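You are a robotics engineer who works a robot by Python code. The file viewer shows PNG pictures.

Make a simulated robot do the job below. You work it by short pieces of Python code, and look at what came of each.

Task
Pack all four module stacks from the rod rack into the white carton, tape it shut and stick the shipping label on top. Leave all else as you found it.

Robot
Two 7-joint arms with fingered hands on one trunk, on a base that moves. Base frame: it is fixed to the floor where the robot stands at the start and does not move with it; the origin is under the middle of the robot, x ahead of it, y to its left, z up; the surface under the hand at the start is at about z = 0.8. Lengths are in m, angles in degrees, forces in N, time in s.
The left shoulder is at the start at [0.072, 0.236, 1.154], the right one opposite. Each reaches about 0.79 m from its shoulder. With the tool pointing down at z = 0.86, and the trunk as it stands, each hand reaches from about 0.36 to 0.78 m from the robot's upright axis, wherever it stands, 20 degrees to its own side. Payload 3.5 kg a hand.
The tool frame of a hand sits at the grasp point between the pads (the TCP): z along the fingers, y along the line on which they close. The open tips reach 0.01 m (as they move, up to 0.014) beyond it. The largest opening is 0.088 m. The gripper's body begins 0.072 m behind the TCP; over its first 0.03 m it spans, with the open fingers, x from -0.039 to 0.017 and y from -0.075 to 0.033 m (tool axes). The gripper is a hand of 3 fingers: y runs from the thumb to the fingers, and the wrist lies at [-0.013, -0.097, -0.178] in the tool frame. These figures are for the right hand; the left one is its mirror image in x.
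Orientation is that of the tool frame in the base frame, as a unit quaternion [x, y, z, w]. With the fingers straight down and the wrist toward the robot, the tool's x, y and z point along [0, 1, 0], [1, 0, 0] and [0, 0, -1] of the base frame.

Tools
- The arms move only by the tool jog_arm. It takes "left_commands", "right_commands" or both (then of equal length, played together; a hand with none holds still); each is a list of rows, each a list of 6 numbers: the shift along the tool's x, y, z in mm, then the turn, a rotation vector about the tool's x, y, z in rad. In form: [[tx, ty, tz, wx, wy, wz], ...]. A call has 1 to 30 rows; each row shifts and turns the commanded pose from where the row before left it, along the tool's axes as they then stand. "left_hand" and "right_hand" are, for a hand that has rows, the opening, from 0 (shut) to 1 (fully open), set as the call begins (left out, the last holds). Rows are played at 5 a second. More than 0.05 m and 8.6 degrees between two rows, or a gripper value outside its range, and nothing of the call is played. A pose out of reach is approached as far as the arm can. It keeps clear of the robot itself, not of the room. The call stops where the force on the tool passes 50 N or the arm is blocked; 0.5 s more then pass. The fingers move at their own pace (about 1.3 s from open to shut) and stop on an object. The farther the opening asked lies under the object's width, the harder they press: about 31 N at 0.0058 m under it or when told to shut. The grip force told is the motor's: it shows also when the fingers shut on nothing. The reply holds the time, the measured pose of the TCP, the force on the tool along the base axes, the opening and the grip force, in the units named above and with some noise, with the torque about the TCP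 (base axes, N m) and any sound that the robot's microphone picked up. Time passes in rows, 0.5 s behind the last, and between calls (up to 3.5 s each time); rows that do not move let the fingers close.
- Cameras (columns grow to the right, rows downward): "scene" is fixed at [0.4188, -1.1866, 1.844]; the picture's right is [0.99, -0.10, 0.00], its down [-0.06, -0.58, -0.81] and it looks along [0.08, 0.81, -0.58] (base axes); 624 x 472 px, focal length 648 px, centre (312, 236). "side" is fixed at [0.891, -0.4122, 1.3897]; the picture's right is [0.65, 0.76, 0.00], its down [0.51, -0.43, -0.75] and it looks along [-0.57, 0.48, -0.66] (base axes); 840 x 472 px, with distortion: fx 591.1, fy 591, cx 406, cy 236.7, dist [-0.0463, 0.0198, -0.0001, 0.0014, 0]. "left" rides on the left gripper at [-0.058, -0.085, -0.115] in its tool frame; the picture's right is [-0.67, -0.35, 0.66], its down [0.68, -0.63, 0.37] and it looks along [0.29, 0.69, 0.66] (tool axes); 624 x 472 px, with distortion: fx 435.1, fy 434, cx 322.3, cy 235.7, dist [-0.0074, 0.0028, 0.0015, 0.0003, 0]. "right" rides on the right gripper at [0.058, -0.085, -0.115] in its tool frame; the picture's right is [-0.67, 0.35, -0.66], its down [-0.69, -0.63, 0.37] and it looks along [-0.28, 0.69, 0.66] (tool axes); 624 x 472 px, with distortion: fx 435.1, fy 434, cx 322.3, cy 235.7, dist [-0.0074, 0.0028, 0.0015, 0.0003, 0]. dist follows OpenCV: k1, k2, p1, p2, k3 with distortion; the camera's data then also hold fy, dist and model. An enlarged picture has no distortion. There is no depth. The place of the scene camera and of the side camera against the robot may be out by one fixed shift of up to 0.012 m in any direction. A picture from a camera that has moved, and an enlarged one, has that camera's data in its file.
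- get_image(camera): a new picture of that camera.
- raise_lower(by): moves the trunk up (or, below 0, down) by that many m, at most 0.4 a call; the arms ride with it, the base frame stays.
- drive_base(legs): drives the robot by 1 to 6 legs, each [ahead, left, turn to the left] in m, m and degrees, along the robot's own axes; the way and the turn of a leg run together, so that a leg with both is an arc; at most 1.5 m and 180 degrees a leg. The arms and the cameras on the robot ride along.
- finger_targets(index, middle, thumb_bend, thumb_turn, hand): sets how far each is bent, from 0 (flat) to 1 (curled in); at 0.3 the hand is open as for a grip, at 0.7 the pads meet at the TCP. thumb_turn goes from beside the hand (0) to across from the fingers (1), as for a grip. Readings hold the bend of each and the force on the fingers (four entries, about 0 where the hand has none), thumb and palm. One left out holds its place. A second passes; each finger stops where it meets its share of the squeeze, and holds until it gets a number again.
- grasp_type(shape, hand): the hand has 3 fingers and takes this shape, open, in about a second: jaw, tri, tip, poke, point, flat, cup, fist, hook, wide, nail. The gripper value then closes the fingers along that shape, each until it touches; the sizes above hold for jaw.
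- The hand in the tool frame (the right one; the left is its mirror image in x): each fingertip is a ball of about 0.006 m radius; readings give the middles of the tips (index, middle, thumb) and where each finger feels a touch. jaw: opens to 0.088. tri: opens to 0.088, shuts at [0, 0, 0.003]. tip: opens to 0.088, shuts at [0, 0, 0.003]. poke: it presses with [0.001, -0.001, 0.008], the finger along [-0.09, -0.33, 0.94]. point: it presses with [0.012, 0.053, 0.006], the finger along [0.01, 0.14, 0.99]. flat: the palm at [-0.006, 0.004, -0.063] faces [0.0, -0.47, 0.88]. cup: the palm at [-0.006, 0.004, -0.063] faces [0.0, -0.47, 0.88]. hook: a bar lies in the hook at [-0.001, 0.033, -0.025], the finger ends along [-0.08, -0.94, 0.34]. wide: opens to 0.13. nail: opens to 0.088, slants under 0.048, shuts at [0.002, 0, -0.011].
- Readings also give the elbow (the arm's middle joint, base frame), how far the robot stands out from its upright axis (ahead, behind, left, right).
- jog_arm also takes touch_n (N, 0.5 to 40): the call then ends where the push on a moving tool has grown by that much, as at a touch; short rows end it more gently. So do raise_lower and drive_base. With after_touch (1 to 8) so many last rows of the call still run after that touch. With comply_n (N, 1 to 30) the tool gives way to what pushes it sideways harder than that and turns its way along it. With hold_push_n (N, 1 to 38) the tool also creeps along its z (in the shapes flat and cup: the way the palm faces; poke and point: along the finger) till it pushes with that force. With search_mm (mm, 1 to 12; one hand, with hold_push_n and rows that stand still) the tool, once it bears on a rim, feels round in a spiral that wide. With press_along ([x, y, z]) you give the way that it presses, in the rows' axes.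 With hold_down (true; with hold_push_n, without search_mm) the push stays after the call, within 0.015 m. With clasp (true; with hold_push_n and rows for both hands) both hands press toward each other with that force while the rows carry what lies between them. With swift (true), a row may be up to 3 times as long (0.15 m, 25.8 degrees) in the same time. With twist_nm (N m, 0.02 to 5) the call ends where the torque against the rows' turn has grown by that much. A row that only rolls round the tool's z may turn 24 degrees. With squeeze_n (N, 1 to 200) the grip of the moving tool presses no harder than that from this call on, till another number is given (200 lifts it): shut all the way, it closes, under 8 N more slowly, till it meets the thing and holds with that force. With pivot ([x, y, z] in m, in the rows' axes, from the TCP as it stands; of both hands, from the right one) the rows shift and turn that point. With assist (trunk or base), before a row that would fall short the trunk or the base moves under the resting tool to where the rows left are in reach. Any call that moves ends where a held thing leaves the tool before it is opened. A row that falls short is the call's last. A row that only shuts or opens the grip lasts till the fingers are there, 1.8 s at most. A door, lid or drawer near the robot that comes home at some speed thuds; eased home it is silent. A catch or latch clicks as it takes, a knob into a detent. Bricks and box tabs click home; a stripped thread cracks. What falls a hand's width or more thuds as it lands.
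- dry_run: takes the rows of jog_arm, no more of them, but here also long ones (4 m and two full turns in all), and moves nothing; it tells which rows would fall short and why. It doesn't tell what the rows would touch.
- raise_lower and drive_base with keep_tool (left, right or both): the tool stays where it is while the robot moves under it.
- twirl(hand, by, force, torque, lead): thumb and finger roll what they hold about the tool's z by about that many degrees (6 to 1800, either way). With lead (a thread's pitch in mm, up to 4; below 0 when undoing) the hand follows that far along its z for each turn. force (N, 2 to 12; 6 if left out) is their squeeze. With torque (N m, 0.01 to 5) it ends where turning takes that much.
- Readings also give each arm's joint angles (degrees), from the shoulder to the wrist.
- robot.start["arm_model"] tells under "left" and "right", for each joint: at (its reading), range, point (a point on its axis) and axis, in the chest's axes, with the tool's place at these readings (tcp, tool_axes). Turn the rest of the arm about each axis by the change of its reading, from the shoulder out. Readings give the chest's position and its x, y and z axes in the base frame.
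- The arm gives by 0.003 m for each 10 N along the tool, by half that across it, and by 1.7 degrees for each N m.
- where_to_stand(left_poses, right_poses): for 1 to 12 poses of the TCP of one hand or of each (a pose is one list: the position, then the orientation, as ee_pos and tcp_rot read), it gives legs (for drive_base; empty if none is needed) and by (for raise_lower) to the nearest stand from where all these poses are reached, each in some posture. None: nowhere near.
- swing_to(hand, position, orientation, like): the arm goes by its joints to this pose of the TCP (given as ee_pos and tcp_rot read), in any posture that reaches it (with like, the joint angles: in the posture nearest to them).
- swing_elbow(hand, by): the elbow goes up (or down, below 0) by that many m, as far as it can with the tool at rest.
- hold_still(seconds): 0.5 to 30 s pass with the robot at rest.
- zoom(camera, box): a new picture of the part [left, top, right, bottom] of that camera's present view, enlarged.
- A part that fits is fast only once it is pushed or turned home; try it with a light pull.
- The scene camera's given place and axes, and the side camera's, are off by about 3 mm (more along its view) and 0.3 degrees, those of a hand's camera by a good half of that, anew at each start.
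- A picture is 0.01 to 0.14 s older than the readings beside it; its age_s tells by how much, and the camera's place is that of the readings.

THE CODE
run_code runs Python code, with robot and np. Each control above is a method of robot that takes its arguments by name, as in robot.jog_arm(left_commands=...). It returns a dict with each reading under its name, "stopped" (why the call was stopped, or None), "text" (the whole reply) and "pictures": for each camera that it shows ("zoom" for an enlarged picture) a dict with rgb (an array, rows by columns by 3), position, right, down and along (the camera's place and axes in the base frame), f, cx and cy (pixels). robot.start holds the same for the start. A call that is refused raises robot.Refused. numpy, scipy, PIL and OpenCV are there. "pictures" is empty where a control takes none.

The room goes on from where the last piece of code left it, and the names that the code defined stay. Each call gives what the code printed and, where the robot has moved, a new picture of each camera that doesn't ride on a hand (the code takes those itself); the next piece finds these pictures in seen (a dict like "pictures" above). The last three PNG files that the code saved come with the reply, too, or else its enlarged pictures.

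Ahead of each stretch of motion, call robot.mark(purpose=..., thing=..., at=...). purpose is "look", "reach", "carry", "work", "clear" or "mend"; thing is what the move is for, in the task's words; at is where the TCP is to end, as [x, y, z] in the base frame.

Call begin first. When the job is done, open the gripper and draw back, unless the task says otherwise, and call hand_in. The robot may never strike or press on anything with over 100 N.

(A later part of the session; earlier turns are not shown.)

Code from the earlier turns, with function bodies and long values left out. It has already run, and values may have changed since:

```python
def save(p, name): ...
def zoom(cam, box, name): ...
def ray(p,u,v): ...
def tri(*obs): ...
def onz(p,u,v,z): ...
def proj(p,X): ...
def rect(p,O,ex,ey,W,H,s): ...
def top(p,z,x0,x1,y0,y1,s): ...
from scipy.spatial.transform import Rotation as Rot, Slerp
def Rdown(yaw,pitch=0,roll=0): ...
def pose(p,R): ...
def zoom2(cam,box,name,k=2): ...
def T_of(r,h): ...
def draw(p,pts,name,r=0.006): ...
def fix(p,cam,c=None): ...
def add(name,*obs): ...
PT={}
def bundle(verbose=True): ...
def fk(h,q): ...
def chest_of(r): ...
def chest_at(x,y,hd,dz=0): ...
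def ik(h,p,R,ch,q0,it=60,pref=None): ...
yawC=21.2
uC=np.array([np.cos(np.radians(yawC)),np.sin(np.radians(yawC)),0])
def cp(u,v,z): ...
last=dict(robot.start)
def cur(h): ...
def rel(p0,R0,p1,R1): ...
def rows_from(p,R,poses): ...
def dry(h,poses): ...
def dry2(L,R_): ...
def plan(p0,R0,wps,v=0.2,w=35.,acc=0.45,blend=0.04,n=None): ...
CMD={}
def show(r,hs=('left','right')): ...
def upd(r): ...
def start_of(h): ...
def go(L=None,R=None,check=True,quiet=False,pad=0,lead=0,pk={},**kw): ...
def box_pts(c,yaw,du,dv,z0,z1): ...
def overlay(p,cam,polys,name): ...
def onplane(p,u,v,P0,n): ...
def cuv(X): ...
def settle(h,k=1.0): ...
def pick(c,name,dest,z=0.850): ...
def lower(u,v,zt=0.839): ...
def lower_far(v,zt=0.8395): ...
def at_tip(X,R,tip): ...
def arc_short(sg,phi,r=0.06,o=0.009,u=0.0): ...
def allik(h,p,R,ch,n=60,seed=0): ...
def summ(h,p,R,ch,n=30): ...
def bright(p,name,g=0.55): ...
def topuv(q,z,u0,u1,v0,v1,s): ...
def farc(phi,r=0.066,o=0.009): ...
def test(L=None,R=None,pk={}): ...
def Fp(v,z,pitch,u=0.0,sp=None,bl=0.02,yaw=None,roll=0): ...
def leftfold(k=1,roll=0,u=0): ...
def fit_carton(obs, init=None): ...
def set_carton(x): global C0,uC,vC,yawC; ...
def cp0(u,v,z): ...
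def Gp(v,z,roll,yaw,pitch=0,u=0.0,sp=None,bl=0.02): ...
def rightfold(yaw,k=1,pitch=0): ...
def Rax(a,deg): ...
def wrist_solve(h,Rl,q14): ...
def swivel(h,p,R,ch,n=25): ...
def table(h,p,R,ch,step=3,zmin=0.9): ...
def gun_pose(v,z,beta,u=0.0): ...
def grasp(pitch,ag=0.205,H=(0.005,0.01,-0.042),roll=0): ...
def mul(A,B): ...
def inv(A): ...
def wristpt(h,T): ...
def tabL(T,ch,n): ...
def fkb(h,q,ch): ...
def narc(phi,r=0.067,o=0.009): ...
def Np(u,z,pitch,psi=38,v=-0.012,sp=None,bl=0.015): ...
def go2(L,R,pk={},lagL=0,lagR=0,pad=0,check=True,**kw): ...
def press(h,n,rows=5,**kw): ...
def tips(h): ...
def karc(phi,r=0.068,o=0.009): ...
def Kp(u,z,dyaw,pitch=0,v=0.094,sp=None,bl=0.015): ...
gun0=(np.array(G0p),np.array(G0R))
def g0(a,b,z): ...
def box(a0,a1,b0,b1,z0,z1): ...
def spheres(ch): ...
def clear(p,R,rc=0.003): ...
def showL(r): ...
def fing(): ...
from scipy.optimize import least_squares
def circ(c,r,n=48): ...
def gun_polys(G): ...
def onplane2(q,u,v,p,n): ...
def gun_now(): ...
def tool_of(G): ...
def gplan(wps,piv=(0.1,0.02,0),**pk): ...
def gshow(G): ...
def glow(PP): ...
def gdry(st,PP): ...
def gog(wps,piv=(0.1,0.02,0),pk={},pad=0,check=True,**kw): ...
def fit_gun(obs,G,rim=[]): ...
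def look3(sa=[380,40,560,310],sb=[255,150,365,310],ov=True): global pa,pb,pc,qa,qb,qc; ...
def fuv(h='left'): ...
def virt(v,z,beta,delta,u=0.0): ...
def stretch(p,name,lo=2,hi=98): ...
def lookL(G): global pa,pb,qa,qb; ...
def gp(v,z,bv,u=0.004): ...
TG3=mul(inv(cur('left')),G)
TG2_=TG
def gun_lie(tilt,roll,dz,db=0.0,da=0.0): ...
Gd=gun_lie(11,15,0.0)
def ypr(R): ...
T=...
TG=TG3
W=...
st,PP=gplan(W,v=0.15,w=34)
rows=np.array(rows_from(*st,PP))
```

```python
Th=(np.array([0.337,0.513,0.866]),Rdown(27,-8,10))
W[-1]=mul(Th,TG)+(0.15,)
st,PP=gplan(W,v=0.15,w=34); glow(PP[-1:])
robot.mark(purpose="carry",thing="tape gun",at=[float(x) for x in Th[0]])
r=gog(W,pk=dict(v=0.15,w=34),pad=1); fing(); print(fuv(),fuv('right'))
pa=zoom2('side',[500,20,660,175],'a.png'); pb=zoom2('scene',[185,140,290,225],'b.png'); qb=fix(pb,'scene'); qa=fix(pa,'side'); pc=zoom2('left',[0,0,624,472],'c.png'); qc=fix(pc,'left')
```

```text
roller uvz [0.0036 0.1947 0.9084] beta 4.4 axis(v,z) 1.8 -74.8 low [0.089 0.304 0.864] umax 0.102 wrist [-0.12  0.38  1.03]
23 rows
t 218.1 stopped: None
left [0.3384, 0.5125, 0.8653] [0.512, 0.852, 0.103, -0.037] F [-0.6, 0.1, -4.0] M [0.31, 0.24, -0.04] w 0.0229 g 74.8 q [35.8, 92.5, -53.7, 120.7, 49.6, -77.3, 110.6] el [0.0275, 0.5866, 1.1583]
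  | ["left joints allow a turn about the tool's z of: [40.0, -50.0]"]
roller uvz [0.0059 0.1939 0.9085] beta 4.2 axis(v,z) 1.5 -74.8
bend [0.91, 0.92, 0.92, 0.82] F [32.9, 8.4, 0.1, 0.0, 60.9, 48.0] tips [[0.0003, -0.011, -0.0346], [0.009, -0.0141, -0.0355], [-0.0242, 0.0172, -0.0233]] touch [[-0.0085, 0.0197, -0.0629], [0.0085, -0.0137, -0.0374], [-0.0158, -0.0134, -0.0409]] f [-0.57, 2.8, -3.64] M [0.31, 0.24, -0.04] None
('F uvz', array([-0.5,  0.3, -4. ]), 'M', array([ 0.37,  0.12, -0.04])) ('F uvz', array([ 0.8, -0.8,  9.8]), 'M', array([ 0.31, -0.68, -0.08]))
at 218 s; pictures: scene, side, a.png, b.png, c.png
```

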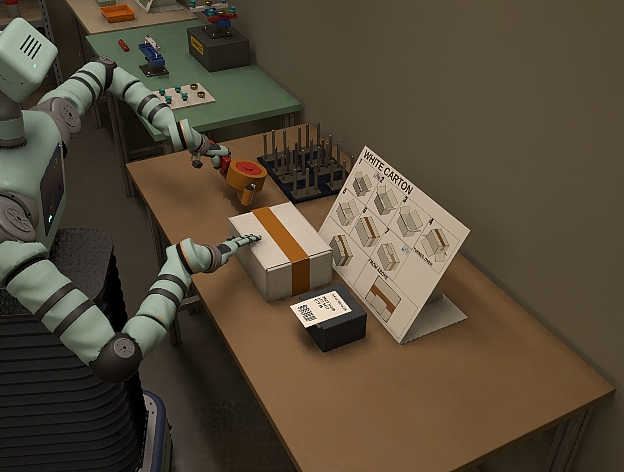

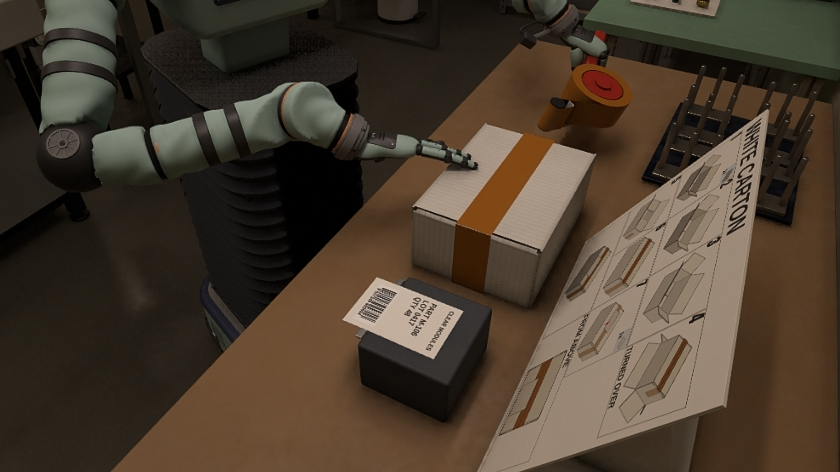

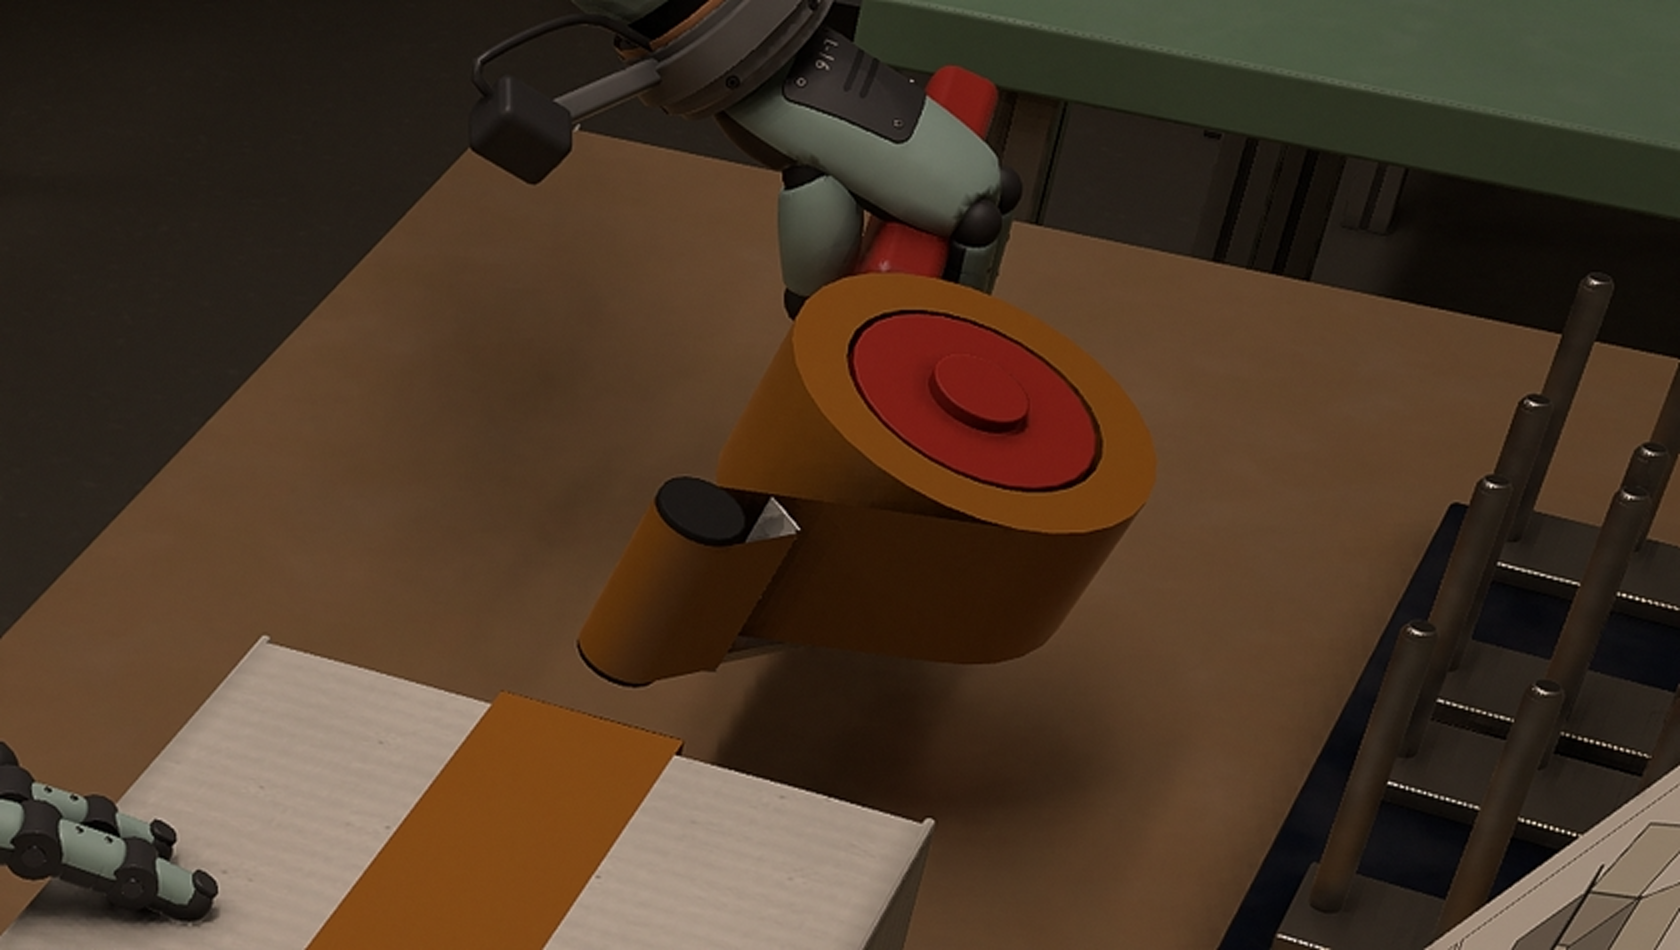

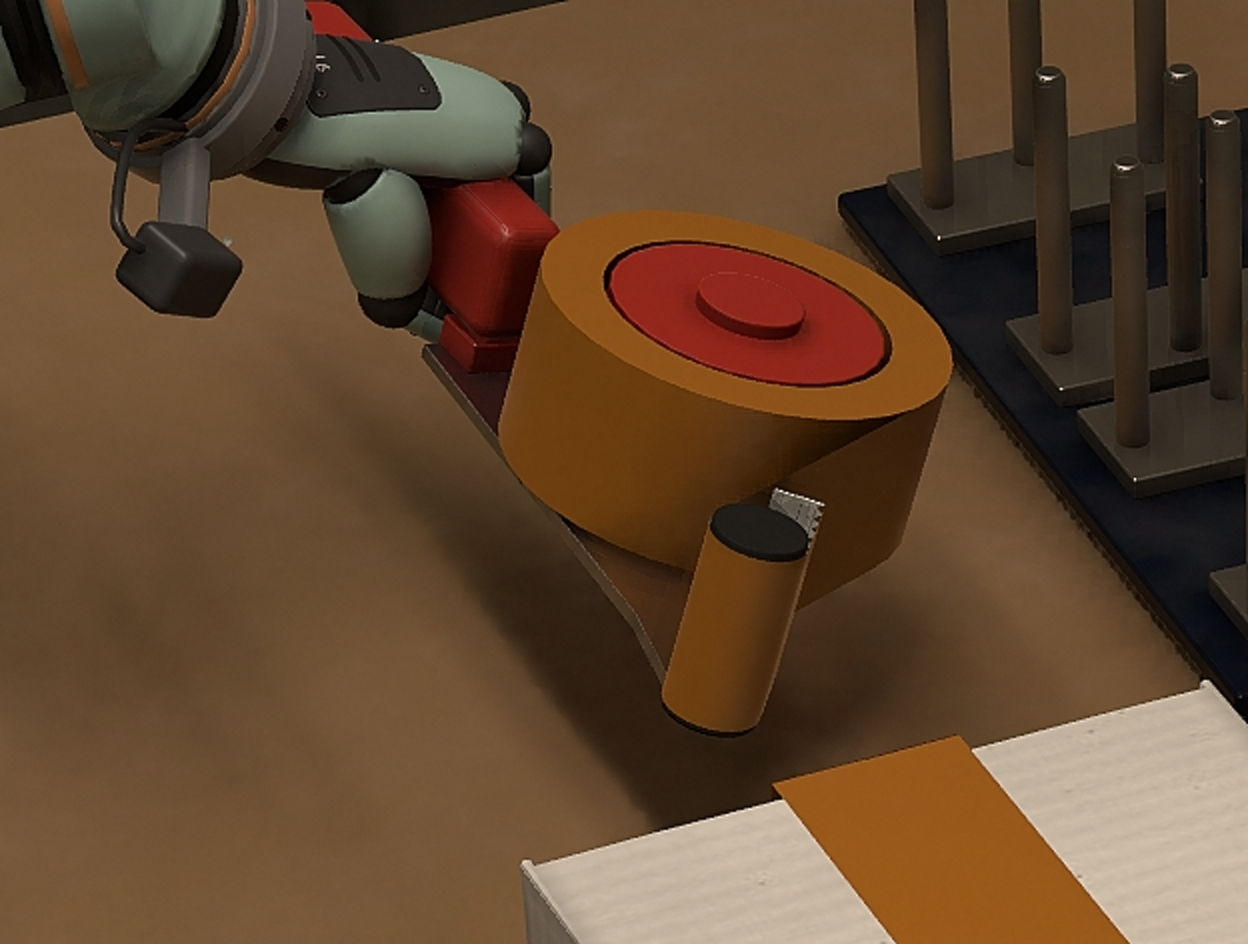

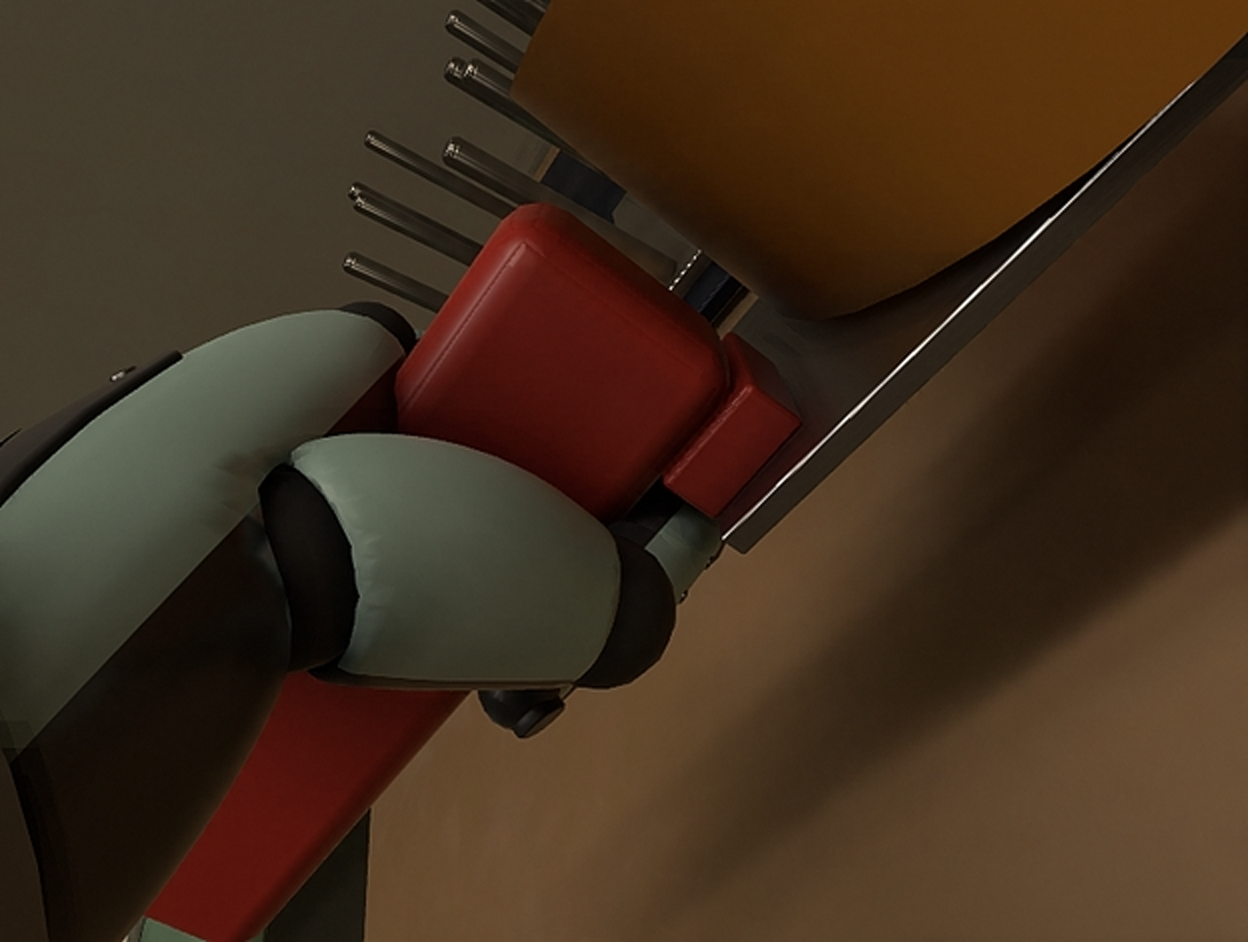

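```python
G=fit_gun([(qa,'K',981,387),(qa,'R',703,509),(qb,'K',751,298),(qb,'R',760,529),(qb,'P',424,346),(qc,'P',723,538)],gun_now())
def vs0(G): 
    return 'roller (a,b,down)',((G[0]-gun0[0])@gun0[1]).round(4),'yaw,tilt,roll',Rot.from_matrix(gun0[1].T@G[1]).as_euler('ZYX',degrees=True).round(1)
print(vs0(G)); TG4=mul(inv(cur('left')),G); print(TG4[0].round(4),TG4[1].round(2))
PL=np.array([[0.183,0.02,0.0305],[0.183,0.075,0.0305],[0.077,0.074,0.0305],[-0.001,0.0056,0.0305],[0.006,-0.003,0.0305],[0.03,-0.003,0.0305]])
def lowpts(G):
    a=G[0]+PL@G[1].T; b=G[0]+circ((0.1044,0.0599,0.024),0.053)@G[1].T; c=G[0]+circ((0,0,0.026),0.012)@G[1].T
    return np.round([a[:,2].min()-0.802,b[:,2].min()-0.802,c[:,2].min()-0.802],4)
for tilt,roll,dz in((11,15,0),(13,16,0),(14,17,-0.001)):
    Gd=gun_lie(tilt,roll,dz); p,R=mul(Gd,inv(TG4)); print(tilt,roll,lowpts(Gd),p.round(4),ypr(R),'thumb sweep low',min((p+R@np.array(t))[2]-0.007 for t in([0,-0.007,0.003],[0.0046,-0.0377,0.0045],[0,-0.05,0.001],[-0.02,-0.065,-0.01])).round(4))
```

```text
res mm [ 0.2 -0.5 -0.7 -0.5  0.9  0.2  0.7  0.3  0.2 -0.1  0.1  1.1]
('roller (a,b,down)', array([-0.01  , -0.0149, -0.0768]), 'yaw,tilt,roll', array([ 4. ,  5. , 15.6]))
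[-0.2093 -0.0293 -0.0849] [[ 1.   -0.03 -0.08]
 [-0.01  0.92 -0.4 ]
 [ 0.08  0.4   0.91]]
11 15 [-0.003  -0.0049  0.0015] [0.3298 0.5267 0.8121] [30.4 -8.4 15.9] thumb sweep low 0.7966
13 16 [-0.0011 -0.0036  0.0014] [0.3285 0.5267 0.8193] [30.3 -7.3 17.9] thumb sweep low 0.8046
14 17 [-0.0017 -0.0047  0.0004] [0.3274 0.5264 0.8215] [30.4 -6.3 18.8] thumb sweep low 0.8076
at 218 s; pictures: none, as the robot has not moved
```

```python
settle('left'); TG=TG4
Gd=gun_lie(13,16,0.002,db=-0.004); Th=tool_of(Gd); print(Th[0].round(4))
robot.mark(purpose="carry",thing="tape gun",at=[float(x) for x in Th[0]])
W=[gun_lie(11,16,0.015,db=-0.004)+(0.1,0.008),Gd+(0.04,)]
r=gog(W,pk=dict(v=0.1,w=25)); fing(); print(fuv())
robot.mark(purpose="clear",thing="tape gun",at=[float(x) for x in Th[0]])
r=upd(robot.finger_targets(thumb_bend=0.1,thumb_turn=0.78,hand='left')); fing()
pa=zoom2('side',[500,20,660,175],'a.png'); pb=zoom2('scene',[185,140,290,225],'b.png'); qb=fix(pb,'scene'); qa=fix(pa,'side')
```

```text
[0.3251 0.5245 0.8213]
5 rows
t 219.6 stopped: None
left [0.3248, 0.5243, 0.8223] [0.481, 0.861, 0.133, -0.1] F [-0.2, -0.5, -3.7] M [0.26, 0.25, -0.06] w 0.0231 g 75.2 q [34.9, 84.5, -56.6, 116.3, 48.6, -89.6, 114.2] el [0.041, 0.5842, 1.1187]
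  | ["left joints allow a turn about the tool's z of: [50.0, -50.0]"]
roller uvz [0.0009 0.2018 0.8358] beta 13.0 axis(v,z) 8.6 -69.9
bend [0.91, 0.92, 0.92, 0.82] F [33.1, 8.8, 0.0, 0.0, 60.0, 49.0] tips [[0.0003, -0.011, -0.0346], [0.009, -0.0141, -0.0355], [-0.0241, 0.0172, -0.0239]] touch [[-0.0093, 0.02, -0.0629], [0.0086, -0.0127, -0.0385], [-0.0147, -0.0138, -0.0409]] f [-0.57, 2.8, -3.64] M [0.26, 0.25, -0.06] None
('F uvz', array([-0.4, -0.4, -3.7]), 'M', array([ 0.33,  0.14, -0.06]))
bend [0.91, 0.92, 0.08, 0.65] F [18.9, 10.3, 0.0, 0.0, 0.0, 18.0] tips [[-0.0016, -0.0123, -0.0354], [0.009, -0.0141, -0.0355], [-0.0453, -0.0567, -0.0123]] touch [[0.0, -0.0111, -0.0368], [0.0076, -0.0134, -0.038], None] f [0.18, -0.29, -1.98] M [0.05, -0.11, -0.01] None
at 221 s; pictures: scene, side, a.png, b.png
```

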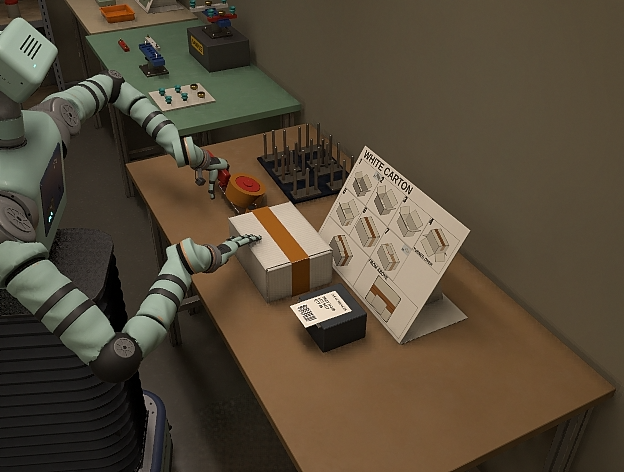

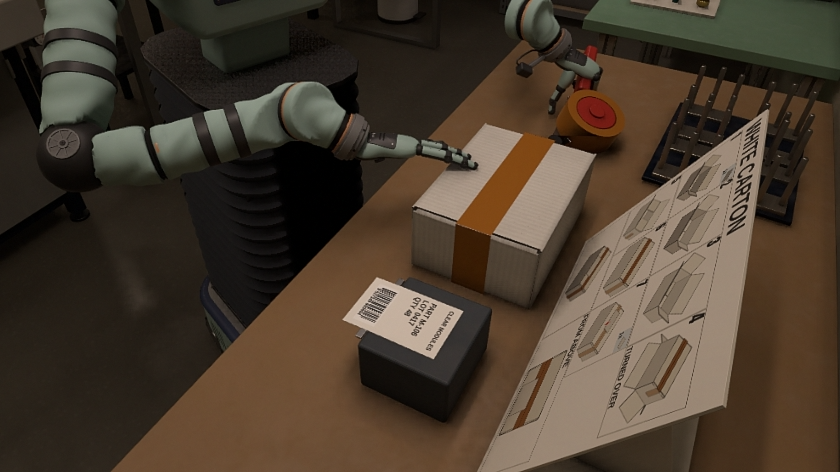

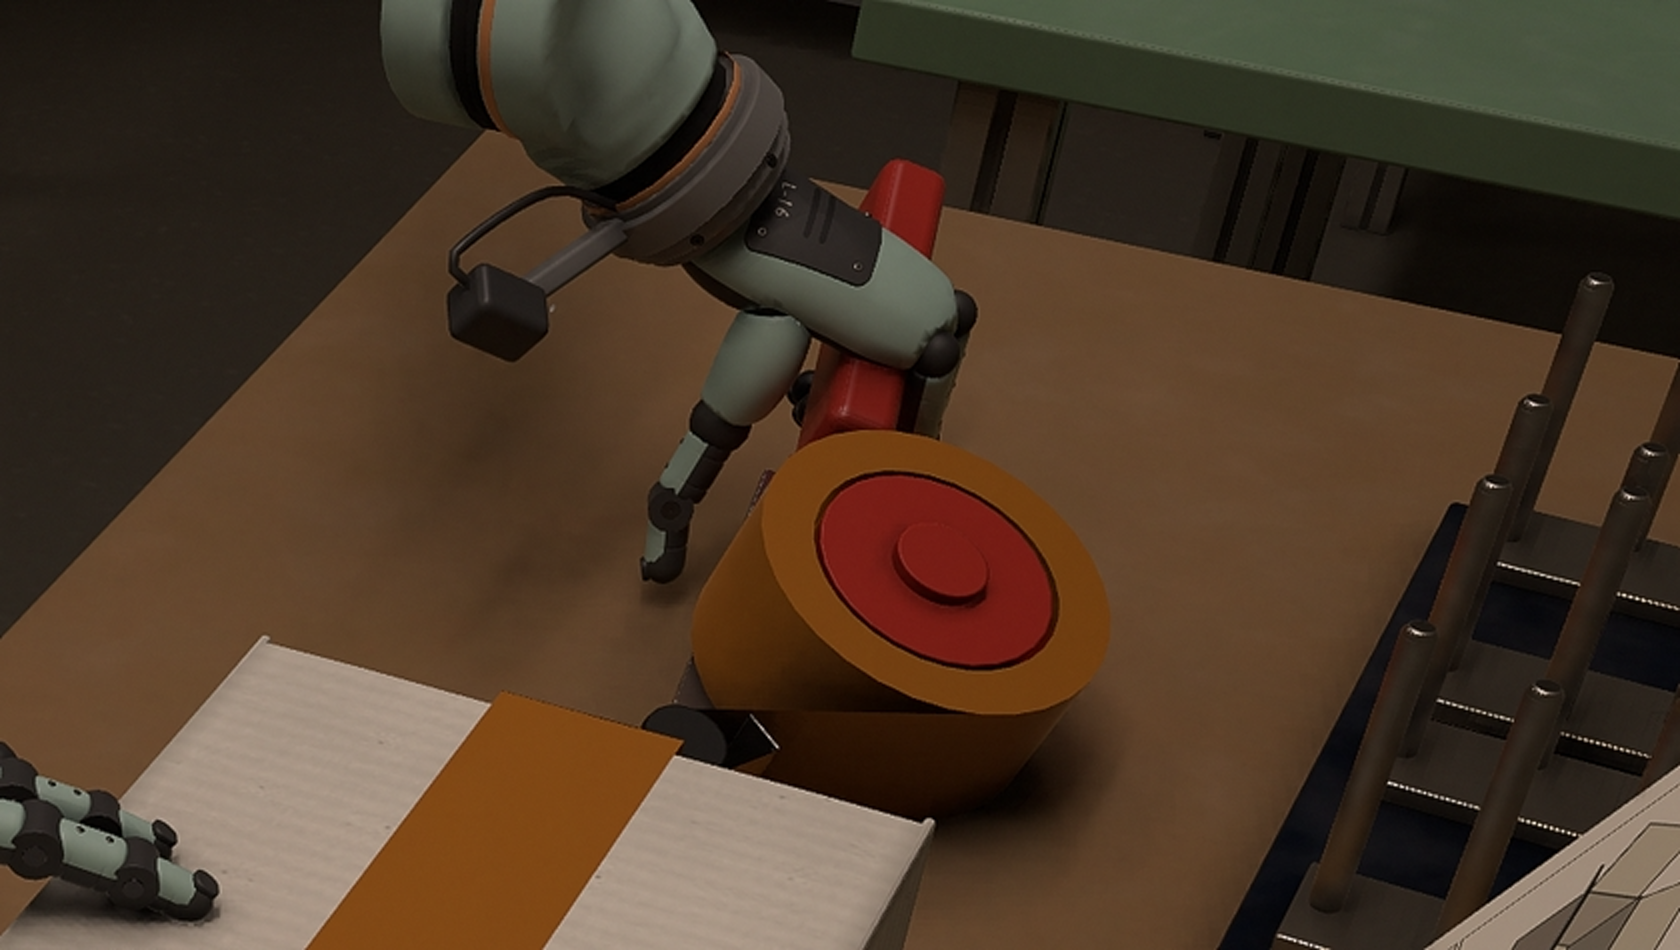

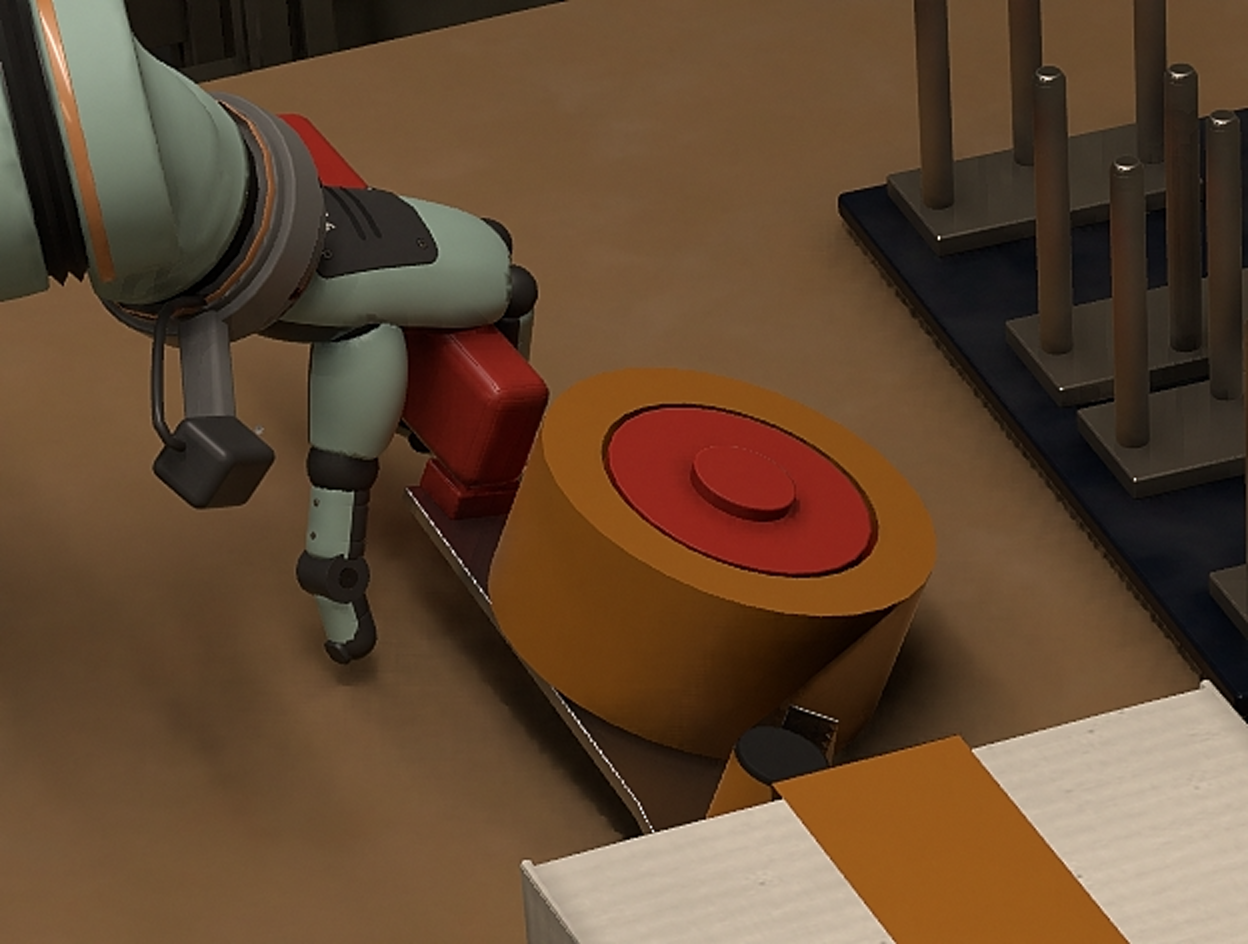

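```python
pL,RL=cur('left'); Hc=np.array([0.002,-0.003,-0.05]); X=pL+RL@Hc
Rn=Rdown(31,-5,5); p1,_=at_tip(X,Rn,Hc); p1[2]=0.8125
settle('left')
robot.mark(purpose="carry",thing="tape gun",at=[float(x) for x in p1])
go(L=[(p1,Rn)],pk=dict(v=0.04,w=18)); fing()
robot.mark(purpose="clear",thing="tape gun",at=[float(x) for x in p1])
r=upd(robot.finger_targets(index=0.4,middle=0.4,hand='left')); fing(); print([l for l in r['text'].split('\n') if 'heard' in l])
pa=zoom2('side',[500,20,660,175],'a.png'); pb=zoom2('scene',[185,140,290,225],'b.png'); qb=fix(pb,'scene'); qa=fix(pa,'side')
overlay(pa,'side',gun_polys(gun0)[:8],'a.png'); overlay(pb,'scene',gun_polys(gun0)[:8],'b.png')
```

```text
t 221.8 stopped: None
left [0.3272, 0.5131, 0.8128] [0.488, 0.871, 0.059, -0.014] F [-0.9, -1.0, -3.5] M [0.18, 0.08, -0.02] w 0.0528 g 20.2 q [30.6, 88.1, -54.4, 115.5, 44.0, -70.7, 114.4] el [0.0222, 0.5882, 1.1281]
  | ["left joints allow a turn about the tool's z of: [40.0, -50.0]"]
bend [0.92, 0.92, 0.05, 0.68] F [20.3, 6.7, 0.1, 0.0, 0.0, 13.9] tips [[-0.0016, -0.0123, -0.0354], [0.0085, -0.0153, -0.0365], [-0.0452, -0.0591, -0.0134]] touch [[-0.0002, -0.0111, -0.0373], [0.0079, -0.0144, -0.0379], None] f [0.18, -0.29, -1.98] M [0.18, 0.08, -0.02] None
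bend [0.55, 0.52, 0.05, 0.69] F [0.1, 0.0, 0.0, 0.0, 0.0, 0.0] tips [[-0.0097, 0.0264, -0.0033], [0.0081, 0.0274, 0.0012], [-0.0441, -0.0589, -0.0128]] touch [[-0.0002, -0.0111, -0.0373], [0.0079, -0.0144, -0.0379], None] f [-0.11, 0.2, -1.49] M [-0.03, -0.02, 0.0] None
[]
at 223 s; pictures: scene, side, a.png, b.png
```

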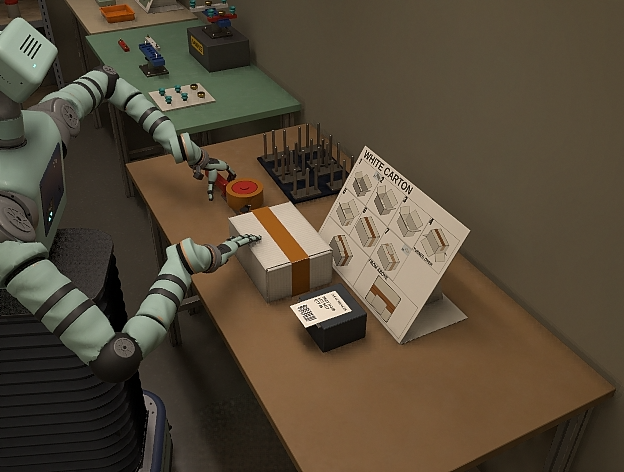

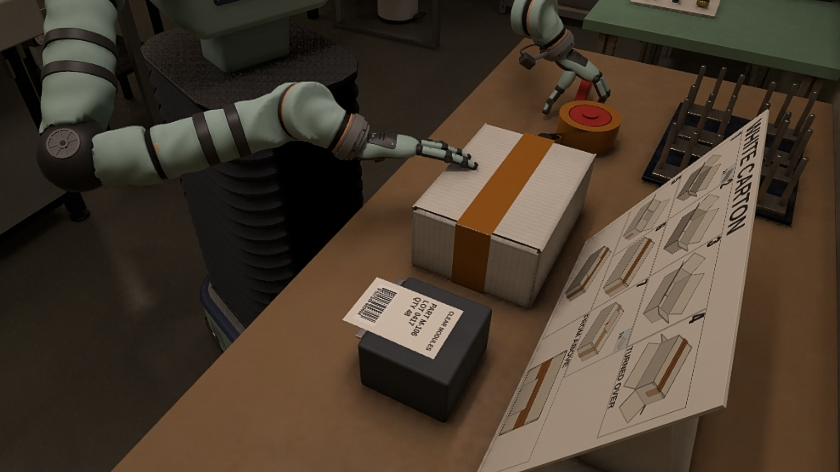

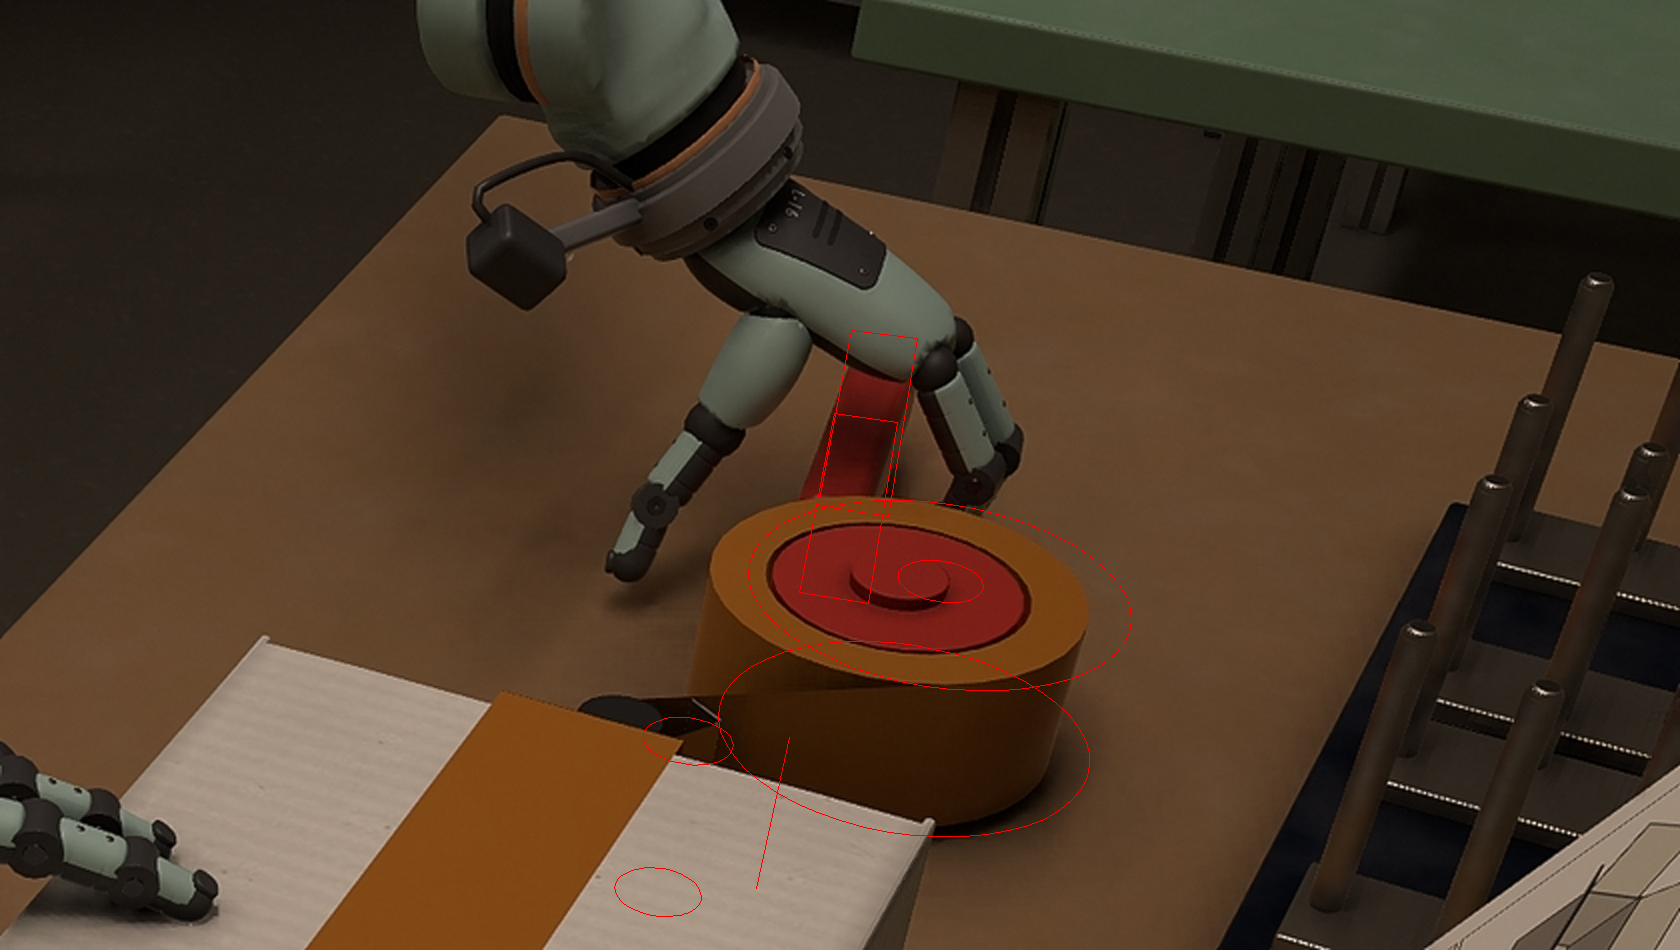

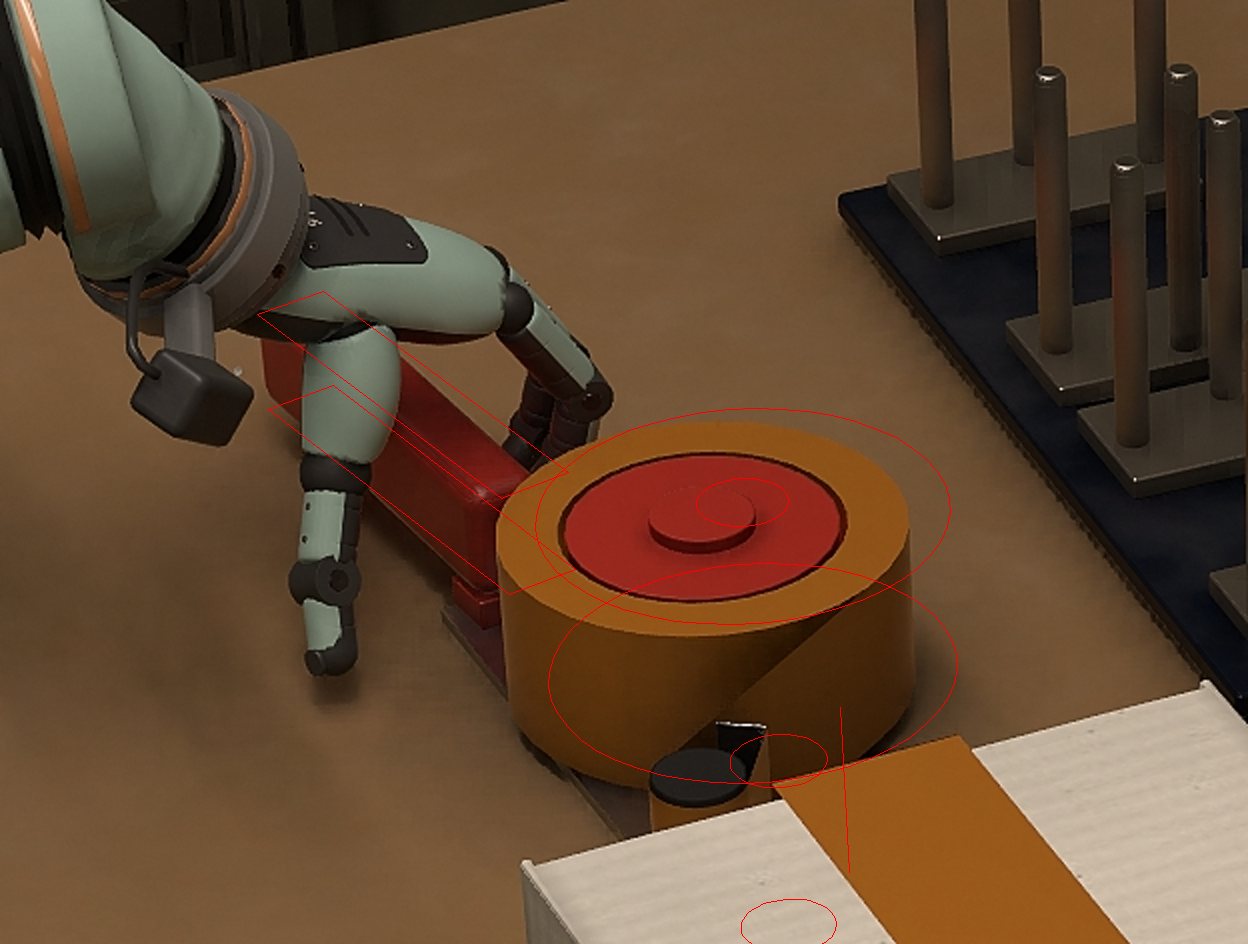

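```python
pa=zoom2('scene',[355,270,410,320],'a.png'); pb=zoom2('side',[330,265,500,420],'b.png')
LC=np.mean([PT['lab%d'%i] for i in (1,2,3,4)],0); print('label centre',cuv(LC).round(4))
hd=yawC+1.1
Rp=Rdown(hd,-66)
pre=(cp(-0.112,-0.2645,0.884),Rp); grip=(cp(-0.062,-0.2635,0.876),Rp)
pR,RR=cur('right'); CMD.pop('right',None)
WR=[(pR+[0,0,0.03]-0.02*uC,Rdown(yawC+22,-26),0.15,0.025),(cp(-0.14,-0.17,0.905),Rdown(yawC+8,-52),0.25,0.06),pre+(0.2,)]
print(test(R=WR,pk=dict(v=0.25,w=36)))
place=(cp(-0.044,-0.030,0.96),Rdown(yawC+90,-58))
print(test(R=WR+[grip,(grip[0]+[0,0,0.06]-0.02*uC,Rdown(hd,-60)),(cp(-0.07,-0.12,0.99),Rdown(yawC+50,-58)),place],pk=dict(v=0.25,w=36)))
ch=chest_of(last)
for nm,T in(('grip',grip),('place',place)):
    print(nm)
    for q,e in [a for a in swivel('right',*T,ch) if a[0][5]<0 and a[1][2]>0.9][::4]: print('    ',q.round(0),e.round(2))
# left look poses
FTL=[0.009,0.088,-0.016]
def camL(p,R):
    return dict(position=p+R@[-0.058,-0.085,-0.115],right=R@[-0.67,-0.35,0.66],down=R@[0.68,-0.63,0.37],along=R@[0.29,0.69,0.66],f=435.1,cx=322.3,cy=235.7)
tail=[cp(u,0.1225,z) for u,z in((-0.024,0.905),(0.024,0.905),(0.024,0.81),(-0.024,0.81))]
for (u,v,z),yw,pt in(((-0.04,0.17,0.97),-35,-15),((-0.04,0.17,0.96),-45,-10),((-0.04,0.15,0.95),-40,-5),((-0.03,0.19,0.96),-45,-15)):
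    p,R=at_tip(cp(u,v,z),Rdown(yawC+yw,pt),FTL); c=camL(p,R); print((u,v,z),yw,pt,'cam',cuv(c['position']).round(2),proj(c,tail).round(0).tolist())
```

```text
label centre [-0.0191 -0.2626  0.8763]
(11, ['every row is in reach'])
(28, ['right hand would fall short: row 27, 28 (row 27: the arm is stretched; short by 0.007 m and 3.0 degrees; the last pose is in reach with the trunk moved by -0.1 m; with assist the robot looks for a place from which the rows are in reach)'])
grip
     [  27.   36.  -30.   82. -119.  -24.  172.] [ 0.07 -0.34  0.92]
     [ 47.  52. -70.  83. -71. -54. 168.] [ 0.13 -0.38  1.01]
     [  71.   52. -110.   83.  -43.  -81. -177.] [ 0.19 -0.35  1.08]
place
(-0.04, 0.17, 0.97) -35 -15 cam [-0.24  0.23  1.02] [[357.0, 179.0], [316.0, 184.0], [404.0, 254.0], [451.0, 258.0]]
(-0.04, 0.17, 0.96) -45 -10 cam [-0.22  0.26  1.03] [[328.0, 168.0], [283.0, 182.0], [373.0, 246.0], [421.0, 241.0]]
(-0.04, 0.15, 0.95) -40 -5 cam [-0.22  0.22  1.03] [[304.0, 178.0], [259.0, 184.0], [352.0, 244.0], [400.0, 246.0]]
(-0.03, 0.19, 0.96) -45 -15 cam [-0.21  0.28  1.01] [[356.0, 145.0], [311.0, 165.0], [400.0, 237.0], [451.0, 229.0]]
at 223 s; pictures: scene, side, a.png, b.png
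```

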